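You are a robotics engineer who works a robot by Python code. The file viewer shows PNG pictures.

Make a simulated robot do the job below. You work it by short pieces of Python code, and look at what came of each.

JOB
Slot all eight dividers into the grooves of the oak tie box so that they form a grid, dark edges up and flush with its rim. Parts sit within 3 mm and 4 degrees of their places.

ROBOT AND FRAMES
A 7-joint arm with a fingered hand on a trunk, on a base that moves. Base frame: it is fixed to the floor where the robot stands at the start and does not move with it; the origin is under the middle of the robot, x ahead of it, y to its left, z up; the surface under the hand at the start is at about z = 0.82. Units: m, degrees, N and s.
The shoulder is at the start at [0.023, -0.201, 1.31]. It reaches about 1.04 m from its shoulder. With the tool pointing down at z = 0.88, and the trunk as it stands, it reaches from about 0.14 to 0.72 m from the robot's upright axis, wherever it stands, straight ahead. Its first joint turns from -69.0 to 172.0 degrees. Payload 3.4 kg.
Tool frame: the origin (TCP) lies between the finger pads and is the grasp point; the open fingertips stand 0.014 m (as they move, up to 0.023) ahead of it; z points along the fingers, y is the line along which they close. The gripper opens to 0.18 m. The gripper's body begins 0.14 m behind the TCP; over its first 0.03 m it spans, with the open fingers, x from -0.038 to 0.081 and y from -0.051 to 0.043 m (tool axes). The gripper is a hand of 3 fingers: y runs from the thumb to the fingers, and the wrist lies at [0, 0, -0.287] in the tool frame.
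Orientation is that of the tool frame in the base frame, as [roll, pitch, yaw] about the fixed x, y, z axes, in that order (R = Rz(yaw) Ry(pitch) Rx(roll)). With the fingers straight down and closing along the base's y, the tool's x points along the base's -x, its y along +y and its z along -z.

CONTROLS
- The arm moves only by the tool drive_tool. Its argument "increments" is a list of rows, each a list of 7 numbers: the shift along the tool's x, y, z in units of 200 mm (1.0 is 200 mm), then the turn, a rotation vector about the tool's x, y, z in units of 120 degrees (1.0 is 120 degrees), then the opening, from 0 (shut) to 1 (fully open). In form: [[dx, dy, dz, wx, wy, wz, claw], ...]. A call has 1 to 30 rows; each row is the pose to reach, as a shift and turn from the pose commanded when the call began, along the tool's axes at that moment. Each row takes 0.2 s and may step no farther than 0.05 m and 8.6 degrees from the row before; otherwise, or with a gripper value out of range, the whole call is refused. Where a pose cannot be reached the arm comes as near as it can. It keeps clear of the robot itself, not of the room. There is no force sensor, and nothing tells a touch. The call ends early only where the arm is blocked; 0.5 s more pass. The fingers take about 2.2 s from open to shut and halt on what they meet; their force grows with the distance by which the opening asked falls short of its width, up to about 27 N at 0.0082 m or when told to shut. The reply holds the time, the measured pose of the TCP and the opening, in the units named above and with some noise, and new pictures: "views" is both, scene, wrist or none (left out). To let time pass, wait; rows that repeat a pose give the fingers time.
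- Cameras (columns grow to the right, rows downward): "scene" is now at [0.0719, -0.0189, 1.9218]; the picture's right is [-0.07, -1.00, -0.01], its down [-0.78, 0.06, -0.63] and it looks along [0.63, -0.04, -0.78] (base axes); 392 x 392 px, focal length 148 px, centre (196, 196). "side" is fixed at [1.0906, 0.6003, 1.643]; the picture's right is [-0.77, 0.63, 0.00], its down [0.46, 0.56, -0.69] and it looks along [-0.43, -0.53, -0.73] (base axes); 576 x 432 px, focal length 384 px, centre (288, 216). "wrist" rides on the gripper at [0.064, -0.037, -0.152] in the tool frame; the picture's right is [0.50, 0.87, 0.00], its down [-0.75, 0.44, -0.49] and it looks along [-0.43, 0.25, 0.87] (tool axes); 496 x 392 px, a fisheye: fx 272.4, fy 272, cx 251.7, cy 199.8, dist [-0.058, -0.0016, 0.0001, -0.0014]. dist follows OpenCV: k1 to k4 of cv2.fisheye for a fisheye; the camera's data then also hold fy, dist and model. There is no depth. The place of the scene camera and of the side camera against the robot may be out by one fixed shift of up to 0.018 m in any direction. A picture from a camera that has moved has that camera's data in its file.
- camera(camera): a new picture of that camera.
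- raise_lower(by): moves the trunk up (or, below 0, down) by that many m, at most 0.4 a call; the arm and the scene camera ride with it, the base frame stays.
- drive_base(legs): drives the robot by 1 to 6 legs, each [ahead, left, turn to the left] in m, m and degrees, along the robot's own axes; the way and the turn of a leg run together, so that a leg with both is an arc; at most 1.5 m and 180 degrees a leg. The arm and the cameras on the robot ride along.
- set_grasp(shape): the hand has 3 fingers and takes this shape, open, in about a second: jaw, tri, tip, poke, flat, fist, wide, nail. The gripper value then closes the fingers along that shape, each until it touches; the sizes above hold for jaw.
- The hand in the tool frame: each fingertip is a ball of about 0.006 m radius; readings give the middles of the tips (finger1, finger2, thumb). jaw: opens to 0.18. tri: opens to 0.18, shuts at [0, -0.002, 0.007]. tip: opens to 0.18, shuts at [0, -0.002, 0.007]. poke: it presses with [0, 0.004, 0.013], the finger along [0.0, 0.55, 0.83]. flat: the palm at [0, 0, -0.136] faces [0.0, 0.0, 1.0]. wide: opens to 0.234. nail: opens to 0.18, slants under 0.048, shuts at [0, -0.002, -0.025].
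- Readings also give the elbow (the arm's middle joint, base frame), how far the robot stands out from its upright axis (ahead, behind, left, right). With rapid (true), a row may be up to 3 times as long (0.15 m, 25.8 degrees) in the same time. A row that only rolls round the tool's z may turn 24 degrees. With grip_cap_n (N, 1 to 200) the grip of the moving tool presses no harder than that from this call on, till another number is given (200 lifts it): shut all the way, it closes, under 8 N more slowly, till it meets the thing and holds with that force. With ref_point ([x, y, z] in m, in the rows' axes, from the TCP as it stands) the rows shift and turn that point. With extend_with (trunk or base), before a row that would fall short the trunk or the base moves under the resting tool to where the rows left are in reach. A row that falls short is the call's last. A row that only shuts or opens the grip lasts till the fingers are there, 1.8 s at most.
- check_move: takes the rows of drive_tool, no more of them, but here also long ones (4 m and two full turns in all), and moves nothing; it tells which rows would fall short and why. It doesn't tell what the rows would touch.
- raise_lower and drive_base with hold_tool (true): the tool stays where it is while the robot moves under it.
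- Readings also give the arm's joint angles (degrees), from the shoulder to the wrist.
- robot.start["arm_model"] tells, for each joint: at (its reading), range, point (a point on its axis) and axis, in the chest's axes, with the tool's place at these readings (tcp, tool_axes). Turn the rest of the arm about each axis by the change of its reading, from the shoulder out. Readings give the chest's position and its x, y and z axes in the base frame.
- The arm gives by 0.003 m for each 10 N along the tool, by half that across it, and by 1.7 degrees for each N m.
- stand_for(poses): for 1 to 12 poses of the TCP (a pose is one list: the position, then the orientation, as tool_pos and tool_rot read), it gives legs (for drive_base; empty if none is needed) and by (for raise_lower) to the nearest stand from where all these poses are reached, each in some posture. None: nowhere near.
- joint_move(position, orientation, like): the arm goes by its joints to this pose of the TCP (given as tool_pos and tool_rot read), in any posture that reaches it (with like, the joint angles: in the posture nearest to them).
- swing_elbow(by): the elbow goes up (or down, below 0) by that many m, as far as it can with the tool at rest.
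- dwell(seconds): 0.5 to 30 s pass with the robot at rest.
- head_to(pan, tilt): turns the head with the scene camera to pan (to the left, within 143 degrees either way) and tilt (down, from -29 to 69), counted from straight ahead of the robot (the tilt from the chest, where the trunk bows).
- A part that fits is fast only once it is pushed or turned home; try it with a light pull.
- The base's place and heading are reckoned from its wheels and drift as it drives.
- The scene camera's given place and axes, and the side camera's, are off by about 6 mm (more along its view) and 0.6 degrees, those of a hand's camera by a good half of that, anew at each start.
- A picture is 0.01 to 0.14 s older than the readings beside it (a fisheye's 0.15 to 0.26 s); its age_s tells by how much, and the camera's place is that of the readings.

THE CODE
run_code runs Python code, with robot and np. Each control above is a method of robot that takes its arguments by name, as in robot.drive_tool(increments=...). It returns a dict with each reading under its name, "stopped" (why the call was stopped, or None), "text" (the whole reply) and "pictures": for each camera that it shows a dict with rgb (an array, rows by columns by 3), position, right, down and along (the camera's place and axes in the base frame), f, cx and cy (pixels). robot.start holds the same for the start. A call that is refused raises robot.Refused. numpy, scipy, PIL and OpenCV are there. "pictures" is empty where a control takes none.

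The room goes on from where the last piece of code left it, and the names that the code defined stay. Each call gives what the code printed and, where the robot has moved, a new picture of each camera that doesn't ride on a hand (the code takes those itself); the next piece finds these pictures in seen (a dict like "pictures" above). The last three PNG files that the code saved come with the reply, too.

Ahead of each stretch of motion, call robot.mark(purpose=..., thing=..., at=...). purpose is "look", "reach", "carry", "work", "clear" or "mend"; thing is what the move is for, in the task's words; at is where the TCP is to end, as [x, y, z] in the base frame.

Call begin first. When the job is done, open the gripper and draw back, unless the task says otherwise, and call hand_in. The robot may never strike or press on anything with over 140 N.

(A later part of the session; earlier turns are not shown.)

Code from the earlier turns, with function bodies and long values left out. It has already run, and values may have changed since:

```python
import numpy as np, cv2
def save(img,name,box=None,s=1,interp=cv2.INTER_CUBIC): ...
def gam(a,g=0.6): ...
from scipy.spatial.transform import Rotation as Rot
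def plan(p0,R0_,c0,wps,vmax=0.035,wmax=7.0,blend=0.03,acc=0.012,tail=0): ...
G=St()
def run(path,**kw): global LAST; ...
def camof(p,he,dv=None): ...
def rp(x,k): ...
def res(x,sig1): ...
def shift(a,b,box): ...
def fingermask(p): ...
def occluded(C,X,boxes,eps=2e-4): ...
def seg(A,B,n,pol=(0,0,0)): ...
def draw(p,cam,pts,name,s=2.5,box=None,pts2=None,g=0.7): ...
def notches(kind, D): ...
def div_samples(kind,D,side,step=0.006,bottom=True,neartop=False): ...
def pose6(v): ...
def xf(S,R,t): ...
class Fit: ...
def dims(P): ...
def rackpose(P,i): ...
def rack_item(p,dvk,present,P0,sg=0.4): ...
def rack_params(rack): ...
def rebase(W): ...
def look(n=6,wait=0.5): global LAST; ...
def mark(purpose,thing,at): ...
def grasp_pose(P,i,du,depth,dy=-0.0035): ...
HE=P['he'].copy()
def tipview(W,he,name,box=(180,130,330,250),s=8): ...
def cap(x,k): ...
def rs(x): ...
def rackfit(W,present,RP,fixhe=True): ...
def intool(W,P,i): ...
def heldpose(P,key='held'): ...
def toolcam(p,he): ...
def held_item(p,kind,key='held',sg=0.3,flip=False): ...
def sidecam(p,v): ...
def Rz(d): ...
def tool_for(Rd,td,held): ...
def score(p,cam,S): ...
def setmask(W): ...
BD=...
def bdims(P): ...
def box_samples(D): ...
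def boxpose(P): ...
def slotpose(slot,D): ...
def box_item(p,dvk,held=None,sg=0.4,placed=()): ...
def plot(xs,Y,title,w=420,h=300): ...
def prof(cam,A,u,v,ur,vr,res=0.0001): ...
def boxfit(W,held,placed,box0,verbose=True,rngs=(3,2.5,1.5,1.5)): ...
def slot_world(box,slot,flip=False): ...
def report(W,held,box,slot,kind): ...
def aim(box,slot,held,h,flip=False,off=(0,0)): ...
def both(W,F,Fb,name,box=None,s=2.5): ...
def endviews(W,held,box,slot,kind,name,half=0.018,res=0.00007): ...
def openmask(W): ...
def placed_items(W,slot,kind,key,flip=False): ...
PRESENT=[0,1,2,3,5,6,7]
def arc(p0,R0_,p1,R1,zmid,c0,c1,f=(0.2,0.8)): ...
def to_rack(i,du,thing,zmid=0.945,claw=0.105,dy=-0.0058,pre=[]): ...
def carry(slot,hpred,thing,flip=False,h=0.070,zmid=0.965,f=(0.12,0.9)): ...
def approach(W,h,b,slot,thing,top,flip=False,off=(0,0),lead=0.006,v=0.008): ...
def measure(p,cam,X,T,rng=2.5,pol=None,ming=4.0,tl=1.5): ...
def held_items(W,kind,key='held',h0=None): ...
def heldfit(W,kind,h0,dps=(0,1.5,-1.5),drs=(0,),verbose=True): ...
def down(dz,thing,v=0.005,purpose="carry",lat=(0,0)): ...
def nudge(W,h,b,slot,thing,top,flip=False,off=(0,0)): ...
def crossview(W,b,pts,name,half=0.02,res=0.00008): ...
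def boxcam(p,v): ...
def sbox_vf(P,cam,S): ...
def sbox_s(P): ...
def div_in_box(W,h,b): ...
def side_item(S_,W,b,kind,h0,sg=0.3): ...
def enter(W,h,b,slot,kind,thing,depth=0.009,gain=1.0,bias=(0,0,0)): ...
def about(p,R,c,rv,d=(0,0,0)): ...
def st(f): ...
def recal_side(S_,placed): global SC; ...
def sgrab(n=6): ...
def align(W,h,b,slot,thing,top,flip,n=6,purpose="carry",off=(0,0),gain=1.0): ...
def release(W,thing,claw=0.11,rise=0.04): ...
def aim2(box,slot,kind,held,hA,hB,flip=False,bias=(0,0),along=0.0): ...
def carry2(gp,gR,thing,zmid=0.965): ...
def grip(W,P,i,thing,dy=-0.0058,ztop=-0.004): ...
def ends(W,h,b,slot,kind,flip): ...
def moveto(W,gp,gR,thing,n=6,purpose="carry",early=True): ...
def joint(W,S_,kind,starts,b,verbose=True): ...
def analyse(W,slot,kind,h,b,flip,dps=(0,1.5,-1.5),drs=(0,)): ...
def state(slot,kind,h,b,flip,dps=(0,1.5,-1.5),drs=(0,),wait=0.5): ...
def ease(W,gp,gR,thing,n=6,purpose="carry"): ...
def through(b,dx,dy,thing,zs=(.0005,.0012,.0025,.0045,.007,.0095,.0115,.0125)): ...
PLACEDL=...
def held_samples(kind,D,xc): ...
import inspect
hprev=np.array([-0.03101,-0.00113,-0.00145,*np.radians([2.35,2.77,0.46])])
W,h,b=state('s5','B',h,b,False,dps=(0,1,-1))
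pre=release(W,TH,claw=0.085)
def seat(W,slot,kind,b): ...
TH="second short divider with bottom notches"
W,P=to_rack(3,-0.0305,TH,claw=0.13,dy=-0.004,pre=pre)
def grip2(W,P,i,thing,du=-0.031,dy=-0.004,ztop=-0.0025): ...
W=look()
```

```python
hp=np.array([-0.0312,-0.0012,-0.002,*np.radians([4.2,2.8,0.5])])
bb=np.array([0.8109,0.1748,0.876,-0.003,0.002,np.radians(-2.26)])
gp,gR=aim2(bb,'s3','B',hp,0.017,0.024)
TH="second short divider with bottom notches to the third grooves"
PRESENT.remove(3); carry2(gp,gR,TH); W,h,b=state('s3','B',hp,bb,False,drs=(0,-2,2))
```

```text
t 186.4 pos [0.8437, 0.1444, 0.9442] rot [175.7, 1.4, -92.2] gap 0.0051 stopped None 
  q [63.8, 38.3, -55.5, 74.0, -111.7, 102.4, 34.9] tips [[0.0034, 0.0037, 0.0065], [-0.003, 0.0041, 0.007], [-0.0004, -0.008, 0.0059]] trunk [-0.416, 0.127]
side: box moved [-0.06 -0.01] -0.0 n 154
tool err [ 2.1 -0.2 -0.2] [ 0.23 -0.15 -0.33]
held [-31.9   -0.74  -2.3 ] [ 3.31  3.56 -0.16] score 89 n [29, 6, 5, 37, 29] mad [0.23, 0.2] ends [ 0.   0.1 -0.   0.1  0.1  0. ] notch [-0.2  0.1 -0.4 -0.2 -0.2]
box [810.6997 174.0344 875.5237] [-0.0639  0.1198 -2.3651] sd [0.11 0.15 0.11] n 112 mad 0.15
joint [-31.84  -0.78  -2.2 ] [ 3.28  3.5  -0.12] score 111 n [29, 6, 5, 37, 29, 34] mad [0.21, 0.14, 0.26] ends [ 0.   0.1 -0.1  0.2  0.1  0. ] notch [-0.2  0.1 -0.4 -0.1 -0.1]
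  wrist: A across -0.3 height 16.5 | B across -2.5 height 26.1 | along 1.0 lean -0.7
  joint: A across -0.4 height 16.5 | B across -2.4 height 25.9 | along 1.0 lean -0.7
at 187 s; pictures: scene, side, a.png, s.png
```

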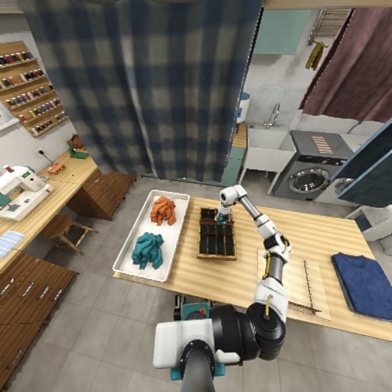

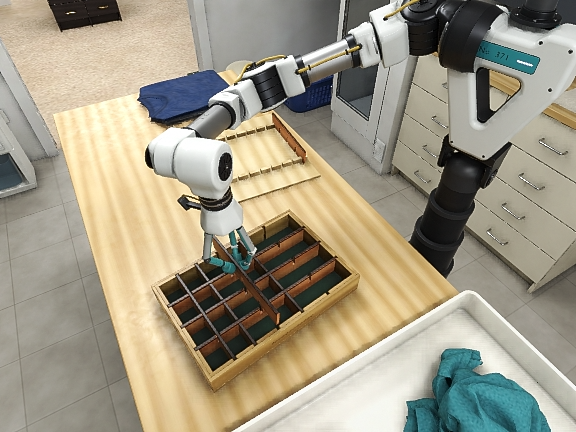

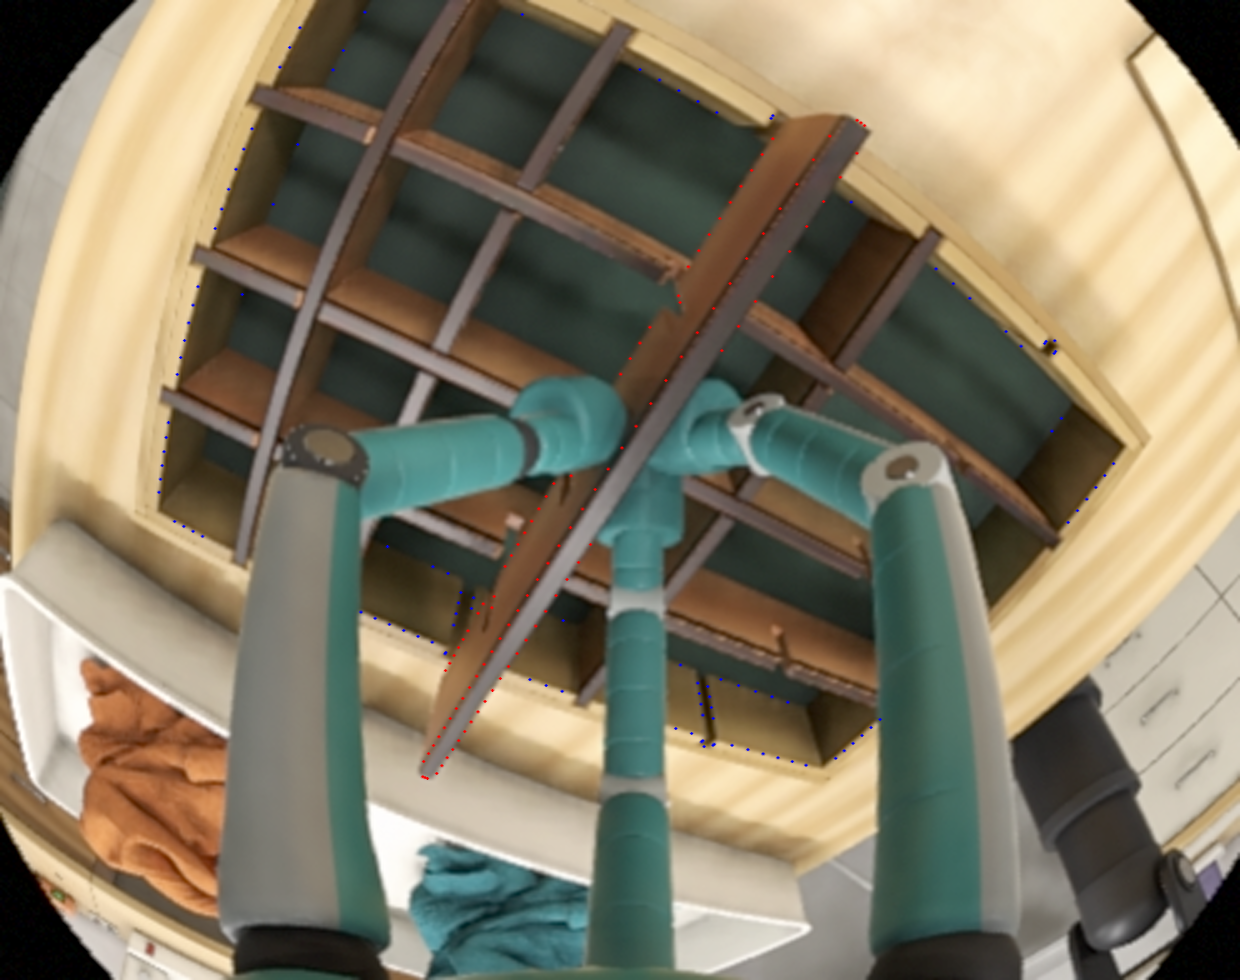

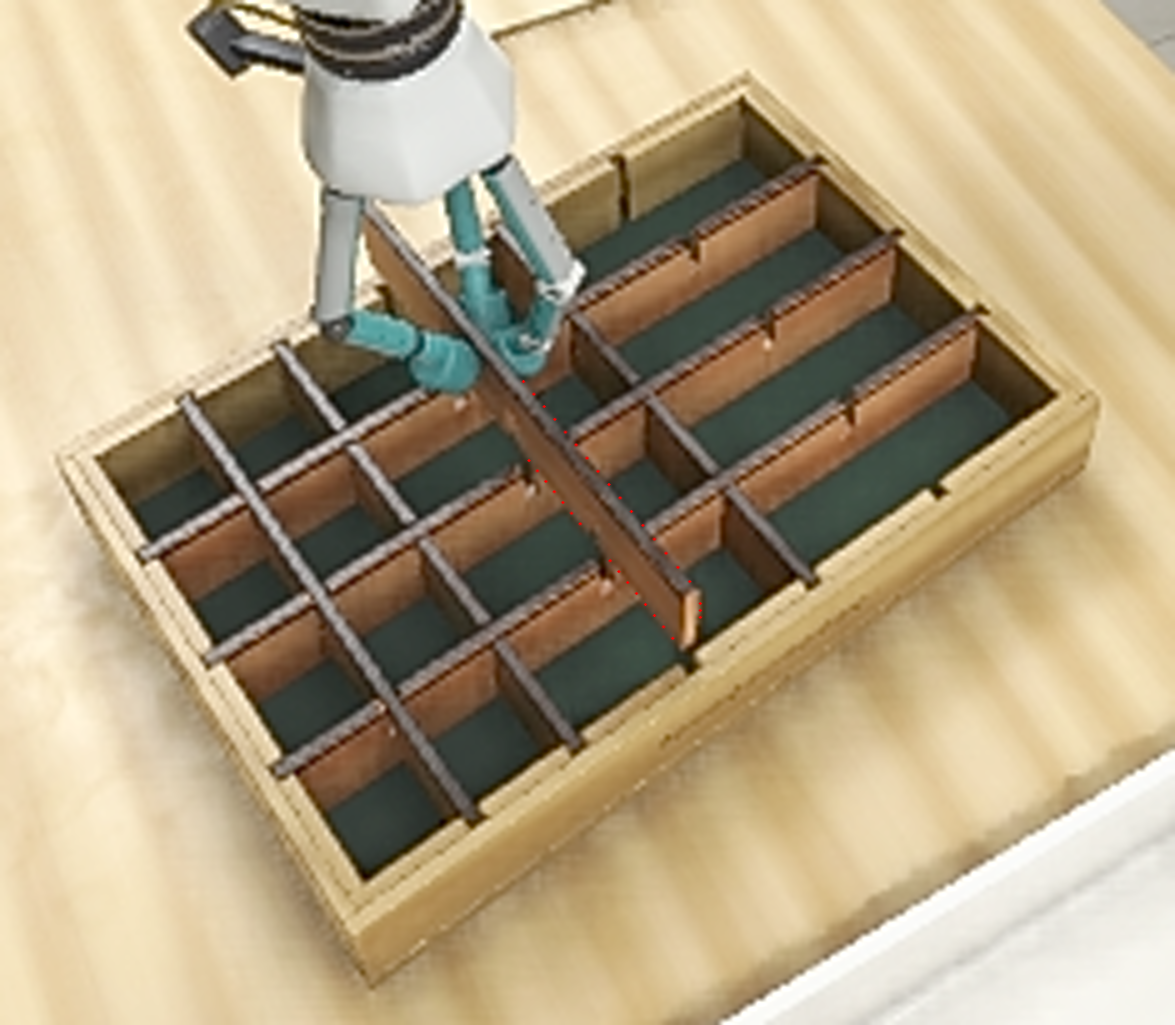

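```python
for k,(p,R,c,tp,tr) in enumerate(G.log):
    Rm=Rot.from_euler('xyz',tr,degrees=True).as_matrix()
    if p[0]>0.65 and abs(tr[2]+92)<6: print(k,p.round(4),c,((np.array(tp)-p)*1e3).round(1),Rot.from_matrix(Rm@R.T).as_rotvec(degrees=True).round(2),np.round(tr,1))
```

```text
5 [0.9098 0.1521 0.952 ] 0.0 [-0.1 -1.   2.5] [ 0.06 -0.18 -0.  ] [174.6   2.8 -92.4]
6 [0.8976 0.1423 0.9266] 0.0 [0.5 1.5 0.7] [ 0.38 -0.1   0.1 ] [172.9   2.9 -91.9]
7 [0.8971 0.1433 0.9097] 0.0 [ 0.7 -0.6  1.3] [-0.45  0.19  0.31] [172.9   2.8 -91.9]
8 [0.8971 0.1433 0.8702] 0.0 [-0.2  1.1  2.1] [-0.24  0.28 -0.08] [172.8   3.  -92.3]
9 [0.8971 0.1433 0.9152] 0.15 [1.1 0.4 2.4] [-0.24  0.28 -0.08] [172.8   3.  -92.3]
12 [0.7727 0.1474 0.9416] 0.0 [ 0.1  2.5 -0.1] [ 0.37 -0.16  0.37] [173.1   3.5 -91.8]
13 [0.7726 0.149  0.9248] 0.0 [ 0.4 -0.3  1.2] [ 0.38  0.45 -0.14] [174.4   3.1 -91.7]
14 [0.7744 0.1493 0.9235] 0.0 [-1.3 -1.2  0.2] [-0.06  0.02 -0.24] [174.9   2.5 -91.8]
15 [0.7744 0.1493 0.9125] 0.0 [-1.   0.3  2.2] [-0.06  0.02 -0.24] [174.9   2.5 -91.8]
16 [0.7744 0.1493 0.872 ] 0.0 [-2.1 -1.  -1.6] [-0.06  0.02 -0.24] [174.9   2.5 -91.8]
17 [0.7723 0.1476 0.8698] 0.15 [0.1 0.6 0.7] [-0.09  0.05 -0.09] [174.9   2.5 -91.8]
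54 [0.9485 0.1392 0.9438] 0.0 [ 1.   0.8 -0.8] [-0.33 -0.3  -0.46] [175.2   0.9 -92.4]
55 [0.9487 0.1399 0.9308] 0.0 [-0.4 -0.8 -1.8] [-0.06  0.03  0.01] [176.9   1.1 -91.4]
56 [0.9504 0.1409 0.9286] 0.0 [-1.2 -1.1 -0.9] [ 0.04 -0.23 -0.34] [177.7   1.3 -92.3]
57 [0.9508 0.141  0.9242] 0.0 [-1.  -1.2 -0.1] [ 0.21 -0.02 -0.19] [177.3   1.  -91.8]
58 [0.9502 0.141  0.9142] 0.0 [-1.1 -0.1  0.2] [ 0.01 -0.22 -0.19] [177.5   0.8 -91.8]
59 [0.9501 0.1387 0.9038] 0.0 [-1.7 -0.6 -0.1] [-0.07 -0.35 -0.04] [177.7   3.  -91.7]
60 [0.951  0.139  0.8913] 0.0 [-1.5  0.  -0.3] [-0.07 -0.25 -0.04] [177.6   3.  -91.7]
61 [0.951  0.139  0.8913] 0.085 [-0.7 -1.   0.3] [-0.07 -0.35 -0.04] [177.7   3.  -91.7]
64 [0.8413 0.144  0.9436] 0.0 [2.4 0.4 0.6] [ 0.28 -0.01 -0.23] [175.7   1.4 -92.2]
at 187 s; pictures: none, as the robot has not moved
```

```python
moveto(W,*aim2(b,'s3','B',h,0.0025,0.009,bias=(-0.0015,-0.0008)),TH,n=7); W,h,b=state('s3','B',h,b,False,dps=(0,)); endviews(W,h,b,'s3','B','c.png')
```

```text
delta [ -1.3  -1.5 -15.8] [ 0.6  -0.79 -0.58]
t 189.2 pos [0.8401, 0.142, 0.9276] rot [176.2, 1.9, -92.7] gap 0.0051 stopped None 
  q [62.0, 39.1, -55.4, 74.9, -111.8, 100.3, 35.2] tips [[0.0034, 0.0037, 0.0065], [-0.003, 0.0041, 0.007], [-0.0004, -0.008, 0.0059]] trunk [-0.416, 0.127]
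side: box moved [0.   0.01] -0.0 n 150
tool err [ 1.  -0.7 -1.4] [ 0.11  0.23 -0.2 ]
held [-31.86  -0.74  -2.23] [ 3.34  3.54 -0.15] score 87 n [29, 6, 5, 37, 29] mad [0.27, 0.19] ends [ 0.   0.1 -0.   0.1  0.   0. ] notch [-0.4  0.3 -0.4 -0.1  0. ]
box [810.6656 174.1828 875.3457] [-0.151   0.1159 -2.3499] sd [0.16 0.15 0.1 ] n 102 mad 0.13
joint [-31.79  -0.75  -2.14] [ 3.32  3.47 -0.12] score 107 n [29, 6, 5, 37, 29, 34] mad [0.24, 0.18, 0.43] ends [-0.   0.  -0.1  0.1  0.   0. ] notch [-0.5  0.1 -0.4 -0.1  0. ]
  wrist: A across 0.2 height 1.2 | B across 0.2 height 8.1 | along -0.8 lean -0.3
  joint: A across 0.2 height 1.2 | B across 0.3 height 7.8 | along -0.9 lean -0.3
at 190 s; pictures: scene, side, a.png, s.png, c.png
```

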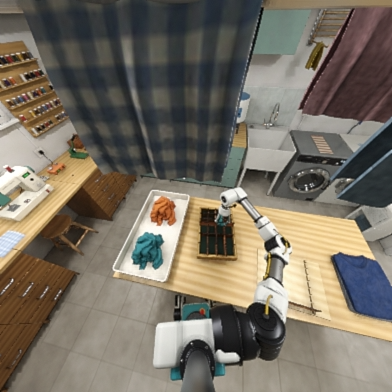

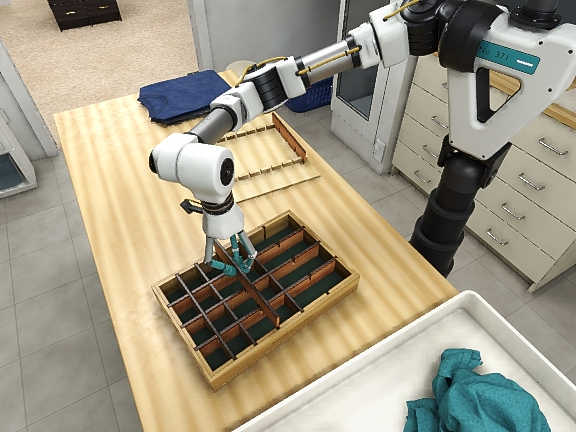

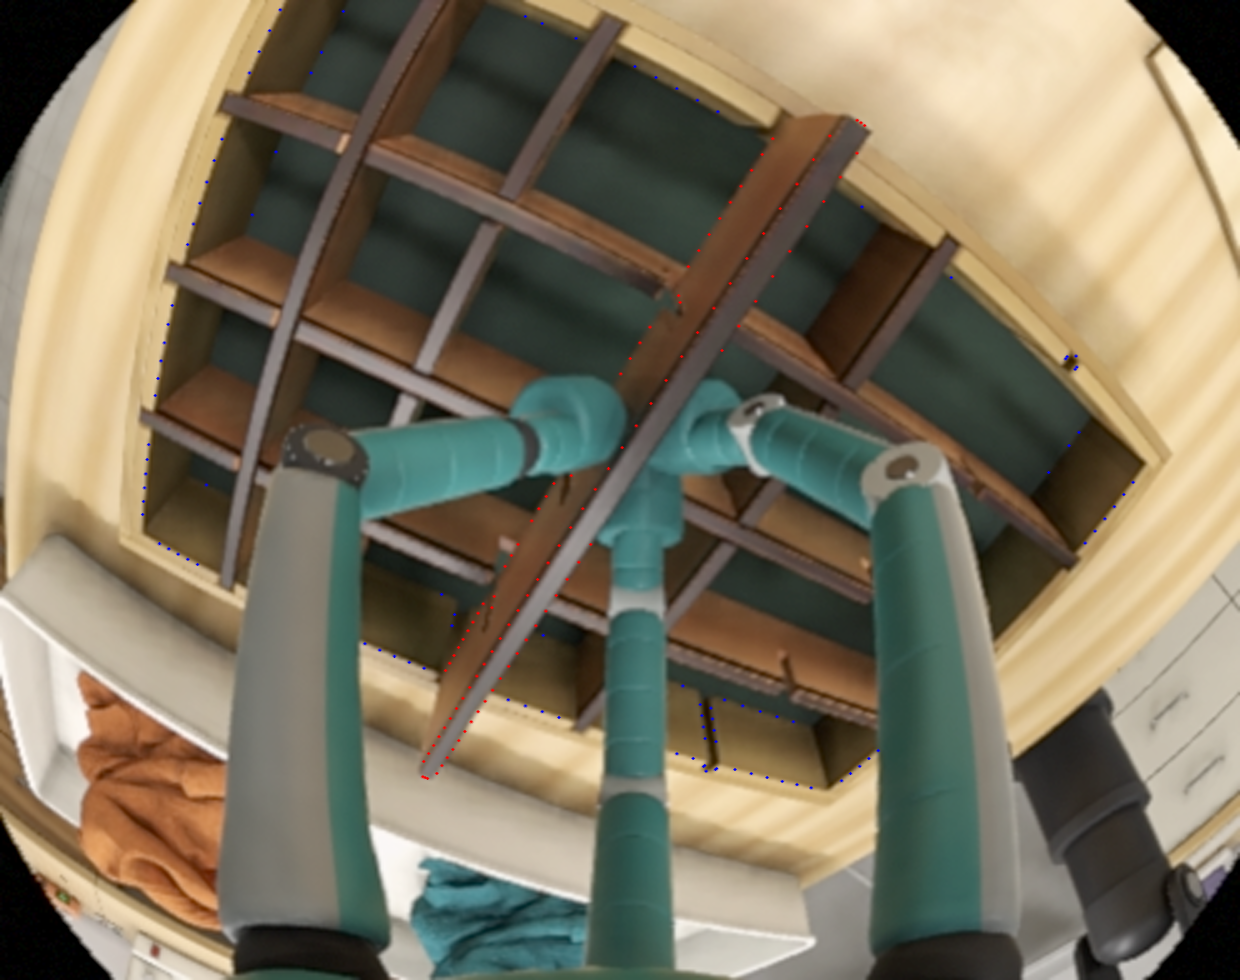

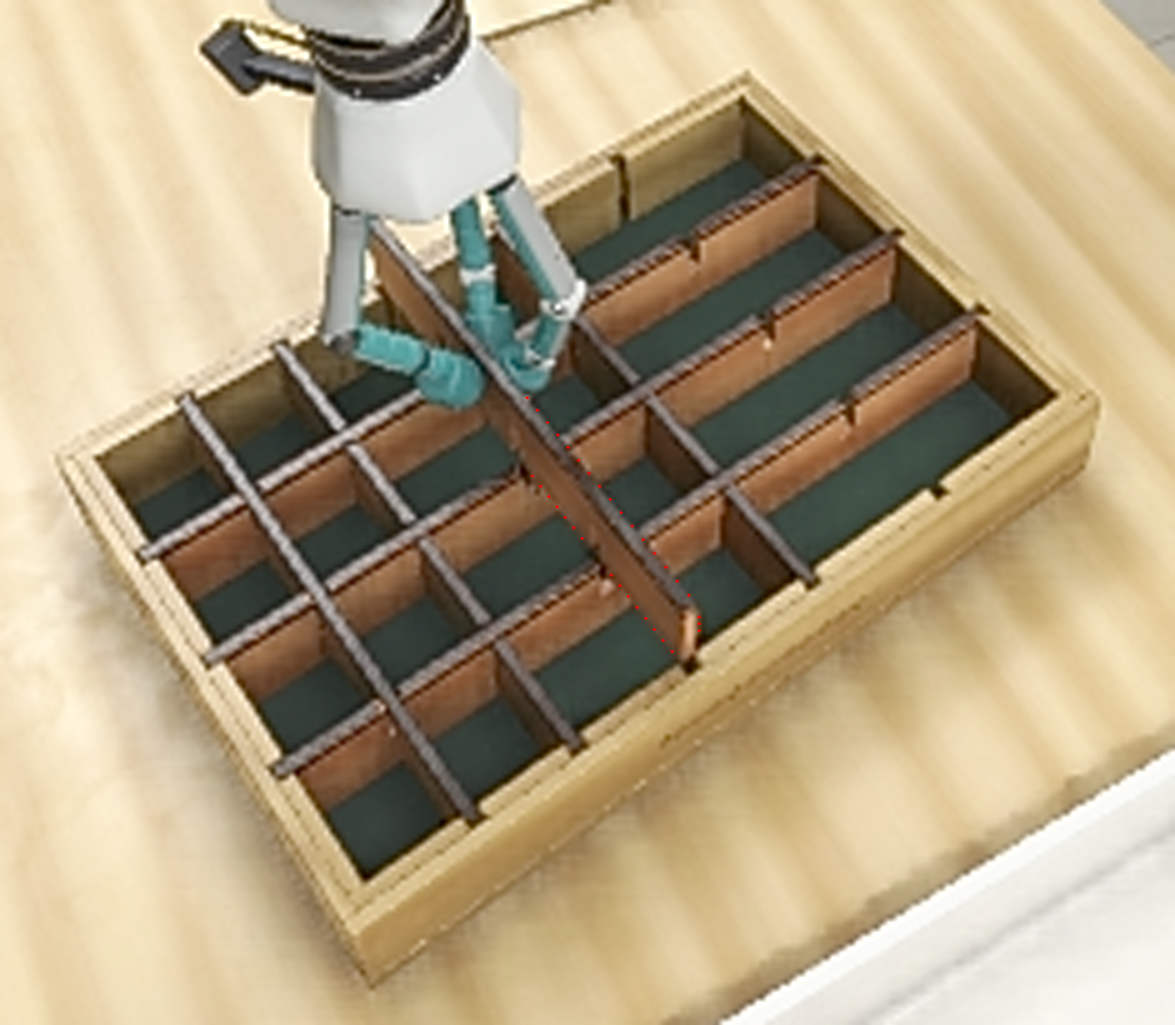

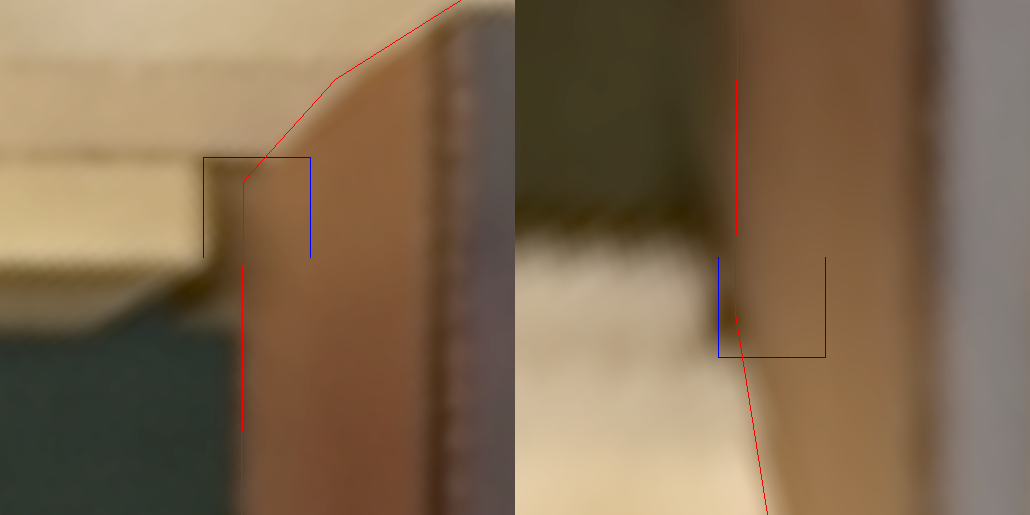

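```python
hB2=h.copy()
p0=G.p.copy(); d=np.array([0.0006,0.0008,0]); zs=[0.0004,0.0012,0.0027,0.0047,0.007,0.009,0.011,0.0128,0.0138]
path=[(p0+d*f-[0,0,z],G.R,0.0) for f,z in zip([.5]+[1]*20,zs)]; mark("carry",TH,path[-1][0]); run(path)
W,h,b=state('s3','B',h,b,False,dps=(0,1,-1)); endviews(W,W['h1'],b,'s3','B','c.png')
```

```text
t 191.8 pos [0.8418, 0.144, 0.9147] rot [176.2, 2.0, -92.6] gap 0.0051 stopped None 
  q [61.2, 38.8, -55.8, 74.2, -112.3, 99.0, 35.0] tips [[0.0034, 0.0037, 0.0065], [-0.003, 0.0041, 0.007], [-0.0004, -0.008, 0.0059]] trunk [-0.416, 0.127]
side: box moved [ 0.   -0.02] 0.0 n 150
tool err [0.7 0.3 0.3] [ 0.22  0.19 -0.16]
held [-31.88  -0.78  -2.24] [ 3.18  3.65 -0.16] score 82 n [29, 6, 5, 35, 29] mad [0.24, 0.18] ends [ 0.1  0.  -0.1  0.1  0.  -0. ] notch [-1.2  0.1 -0.5  0.4 -0.1]
box [810.6594 173.9725 876.329 ] [-0.0352  0.1194 -2.2646] sd [0.16 0.13 0.09] n 107 mad 0.15
joint [-31.84  -0.79  -2.18] [ 3.15  3.61 -0.15] score 106 n [28, 6, 5, 36, 29, 32] mad [0.22, 0.18, 0.38] ends [ 0.1  0.  -0.1  0.1  0.  -0. ] notch [-1.2  0.1 -0.5  0.4 -0.1]
  wrist: A across 0.1 height -12.1 | B across 0.2 height -4.7 | along 1.2 lean -0.4
  joint: A across 0.1 height -12.0 | B across 0.3 height -4.8 | along 1.2 lean -0.5
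at 192 s; pictures: scene, side, a.png, s.png, c.png
```

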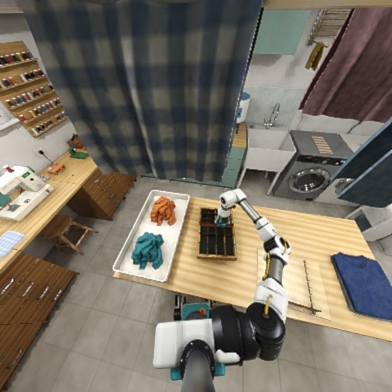

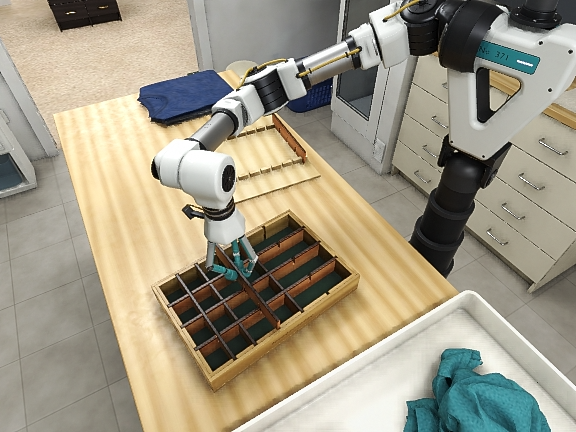

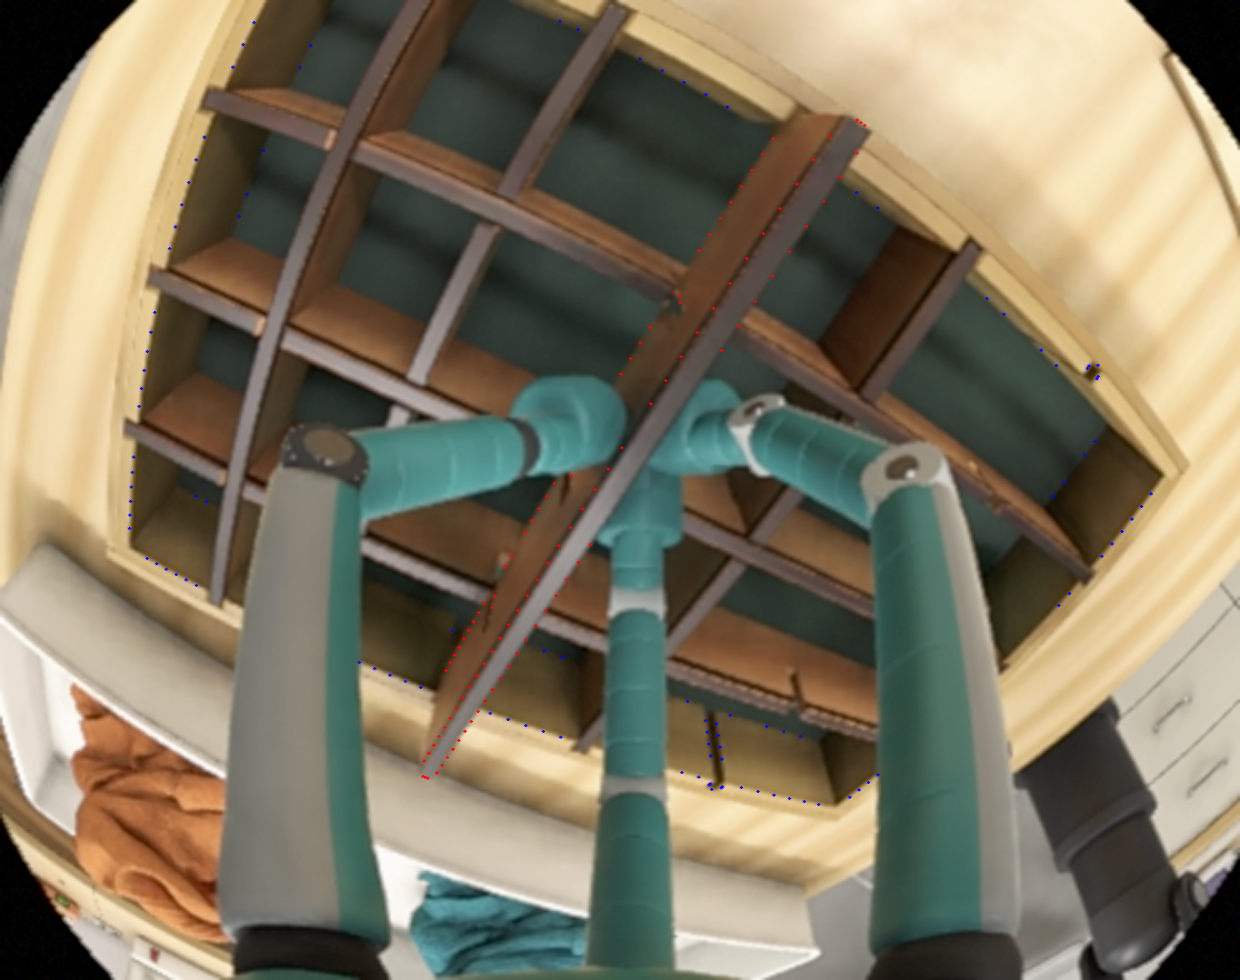

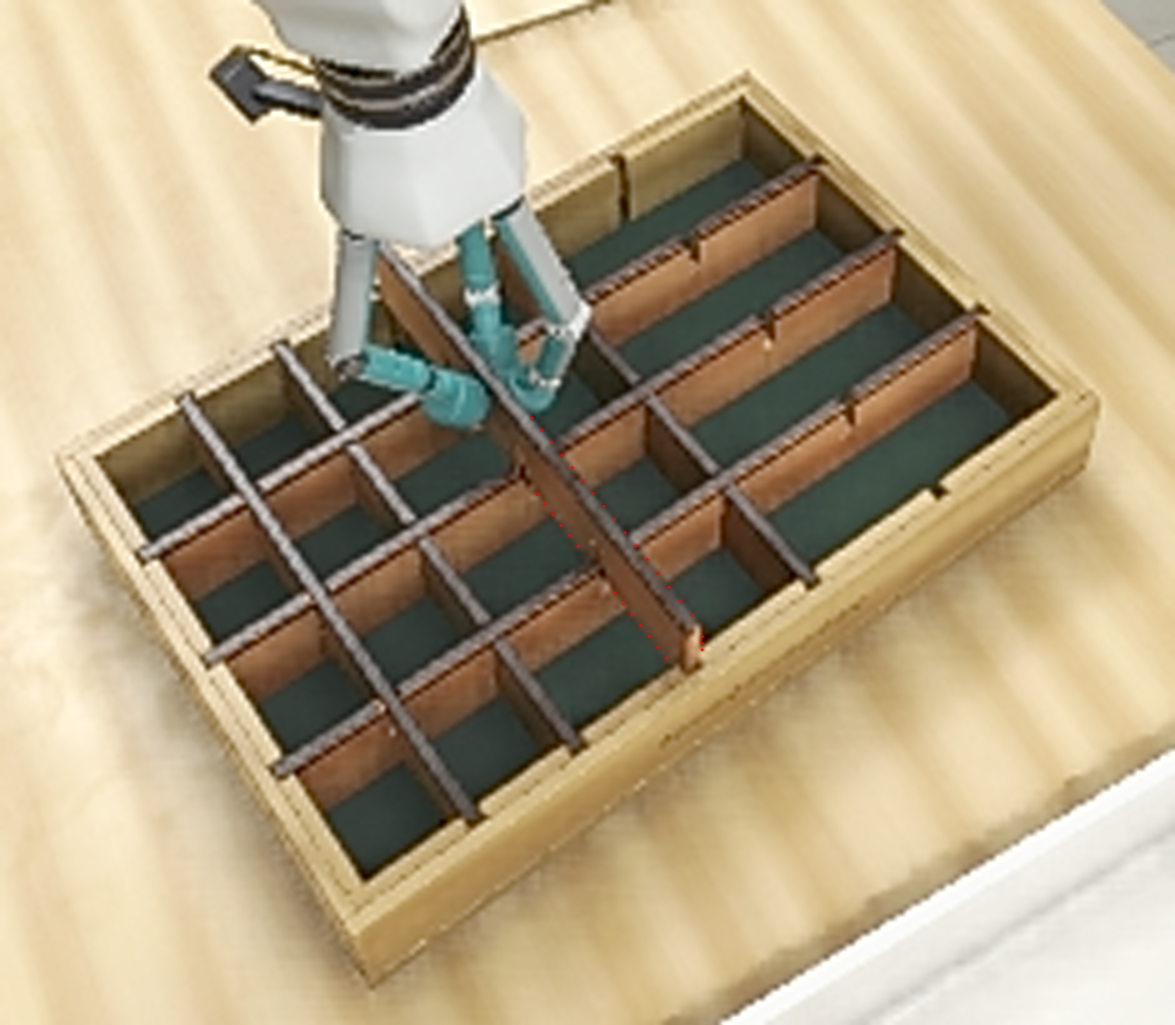

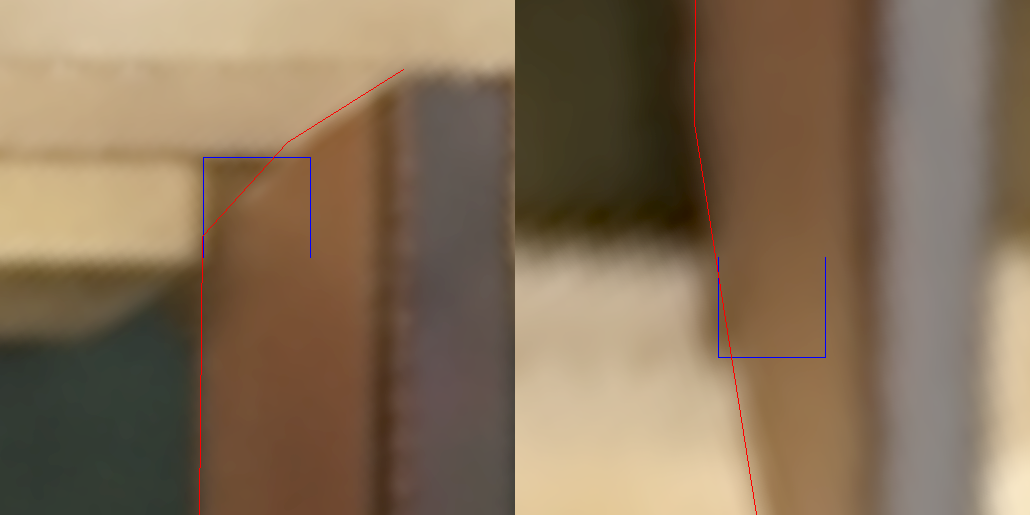

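```python
g3=BD['g3']
moveto(W,*aim2(b,'s3','B',h,-0.020,-0.020,bias=(-0.0002,-0.0002),along=0.0003),TH,n=6,early=False); W,h,b=state('s3','B',h,b,False,dps=(0,1,-1)); crossview(W,b,[(g3,-0.0625),(g3,0),(g3,0.0625)],'c.png',half=0.016)
```

```text
delta [ -0.1  -2.2 -12.4] [ 1.56 -0.53  0.04]
t 193.7 pos [0.8401, 0.1414, 0.9024] rot [176.9, 3.5, -92.8] gap 0.0048 stopped None 
  q [59.5, 39.7, -55.4, 74.5, -112.0, 96.5, 34.2] tips [[0.0034, 0.0037, 0.0065], [-0.003, 0.0041, 0.007], [-0.0004, -0.008, 0.0059]] trunk [-0.416, 0.127]
side: box moved [0.   0.01] -0.0 n 156
tool err [1.2 0.5 0.3] [ 0.01  0.12 -0.22]
held [-32.33  -0.97  -3.1 ] [ 2.97  4.38 -0.36] score 76 n [21, 4, 6, 37, 29] mad [0.27, 0.16] ends [ 0.   0.1 -0.   0. ] notch [-1.2  0.6 -0.2 -0.1 -0.2  0.3]
box [811.249  174.5219 877.0468] [-0.0615  0.2091 -2.2705] sd [0.17 0.14 0.09] n 101 mad 0.14
joint [-32.42  -1.03  -3.27] [ 2.93  4.5  -0.39] score 96 n [21, 4, 6, 37, 29, 31] mad [0.28, 0.17, 0.39] ends [ 0.   0.1 -0.   0. ] notch [-1.2  0.7 -0.2 -0.1 -0.2  0.3]
  wrist: A across 0.1 height -22.0 | B across -0.8 height -17.7 | along -0.5 lean 0.0
  joint: A across 0.1 height -22.1 | B across -0.9 height -17.2 | along -0.5 lean -0.0
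at 194 s; pictures: scene, side, a.png, s.png, c.png
```

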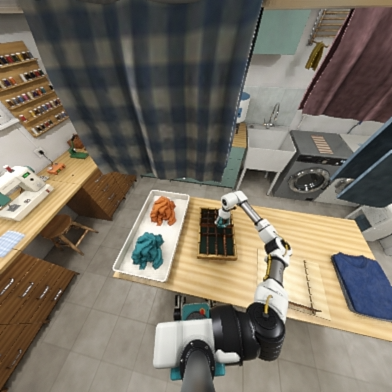

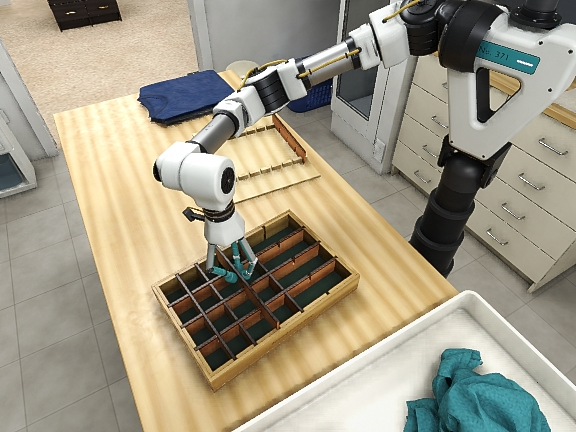

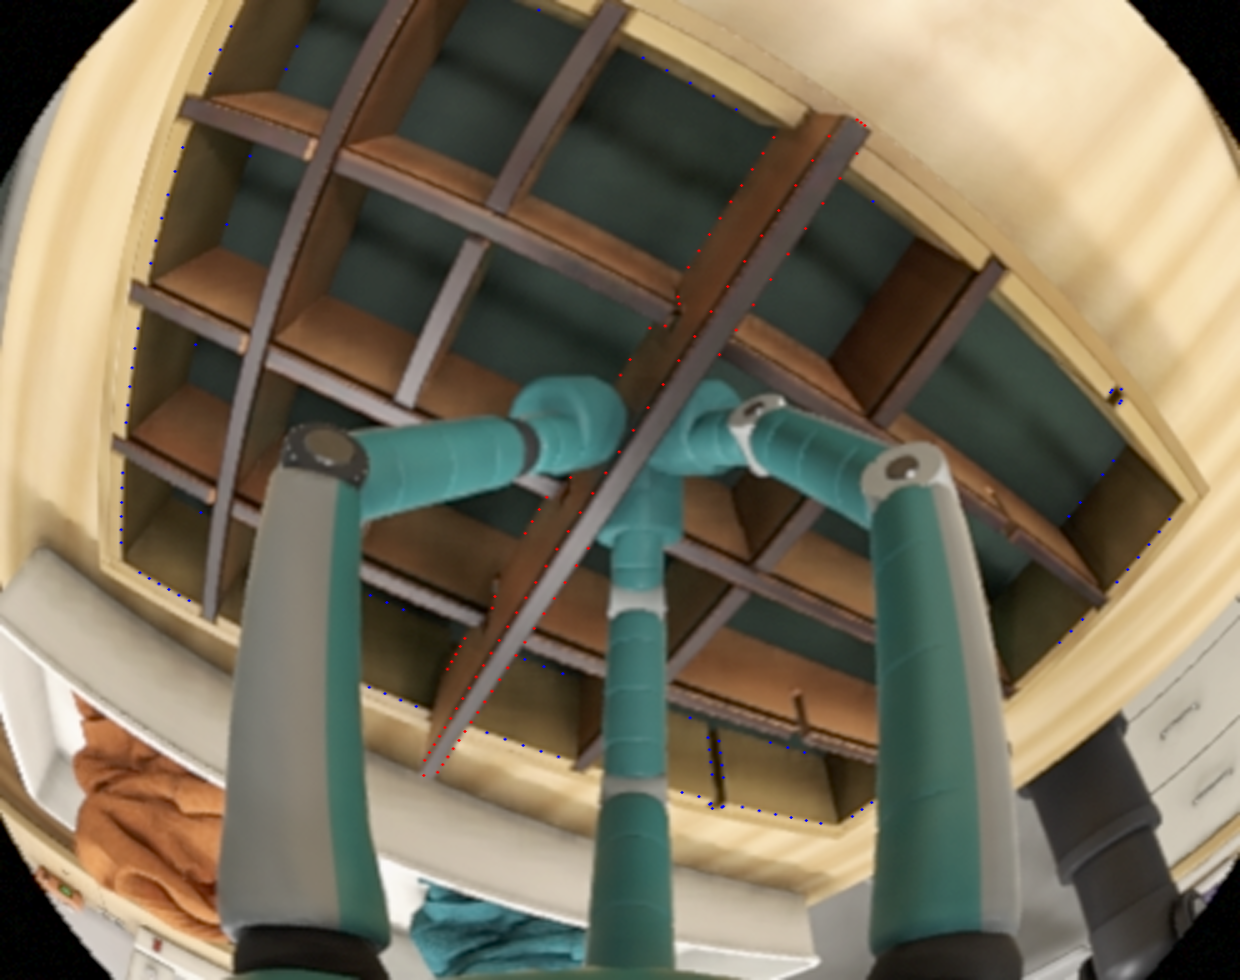

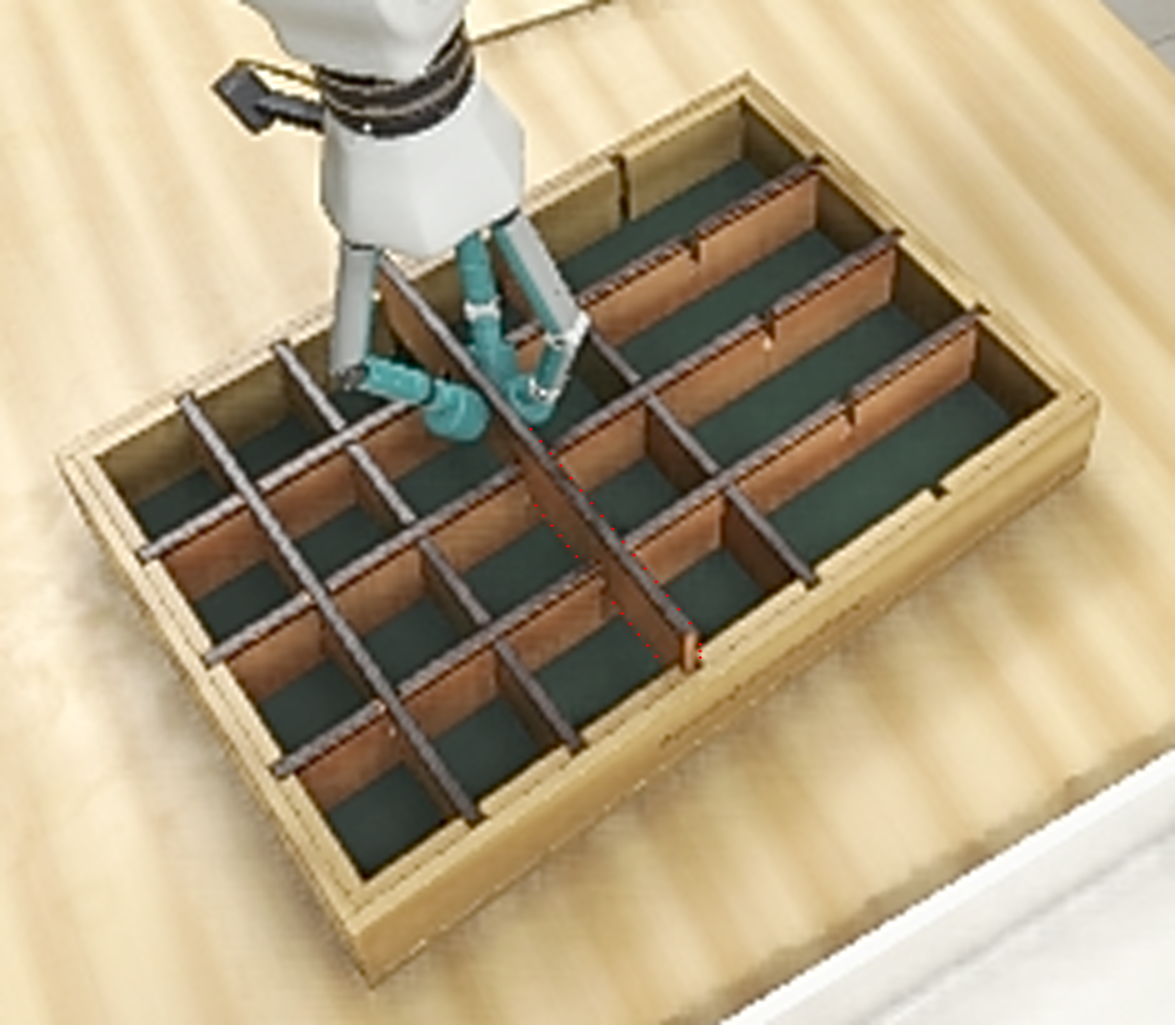

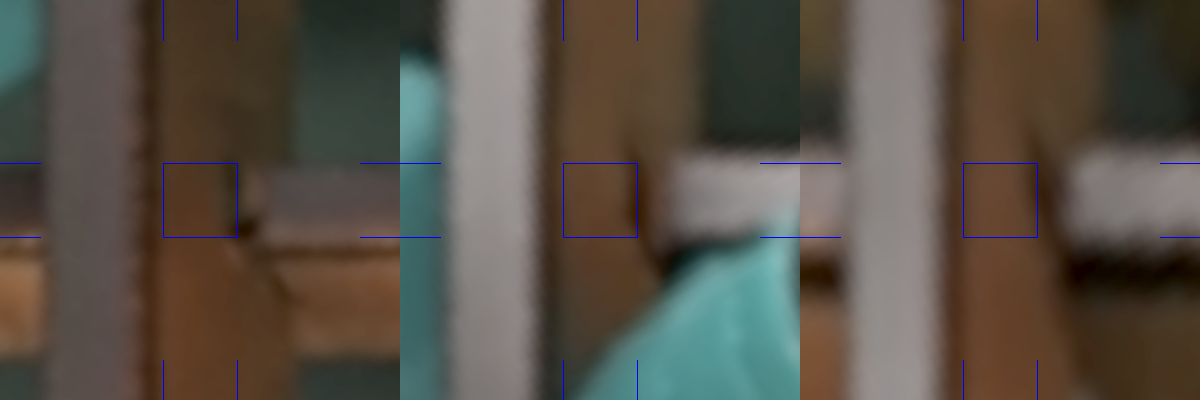

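```python
through(b,-0.0001,0.0001,TH); W,h,b=state('s3','B',hB2,b,False,dps=(0,1,-1)); crossview(W,b,[(g3,-0.0625),(g3,0),(g3,0.0625)],'c.png',half=0.016)
```

```text
t 196.1 pos [0.8426, 0.1414, 0.8892] rot [176.9, 3.5, -92.8] gap 0.0048 stopped None 
  q [58.7, 39.5, -55.6, 74.0, -112.4, 95.3, 33.8] tips [[0.0034, 0.0037, 0.0065], [-0.003, 0.0041, 0.007], [-0.0004, -0.008, 0.0059]] trunk [-0.416, 0.127]
side: box moved [-0.01  0.01] 0.0 n 153
tool err [0.2 1.6 0.2] [ 0.08  0.16 -0.25]
held [-32.98  -1.43  -5.5 ] [ 2.72  4.46 -0.46] score 72 n [18, 6, 5, 37, 29] mad [0.39, 0.2] ends [ 0.   0.1  0.  -0.1 -0.   0. ] notch [-0.6 -0.1 -0.4  0.5  0.4]
box [810.5891 175.6096 876.8689] [-0.0207  0.2476 -2.2715] sd [0.18 0.14 0.08] n 91 mad 0.12
joint [-33.05  -1.48  -5.62] [ 2.65  4.54 -0.47] score 85 n [18, 6, 5, 37, 29, 29] mad [0.44, 0.18, 0.41] ends [ 0.   0.1  0.1 -0.1 -0.   0. ] notch [-0.6 -0.  -0.4  0.5  0.4]
  wrist: A across 0.2 height -32.0 | B across -1.0 height -27.5 | along 0.1 lean -0.2
  joint: A across 0.2 height -32.1 | B across -1.0 height -27.2 | along 0.1 lean -0.3
at 197 s; pictures: scene, side, a.png, s.png, c.png
```

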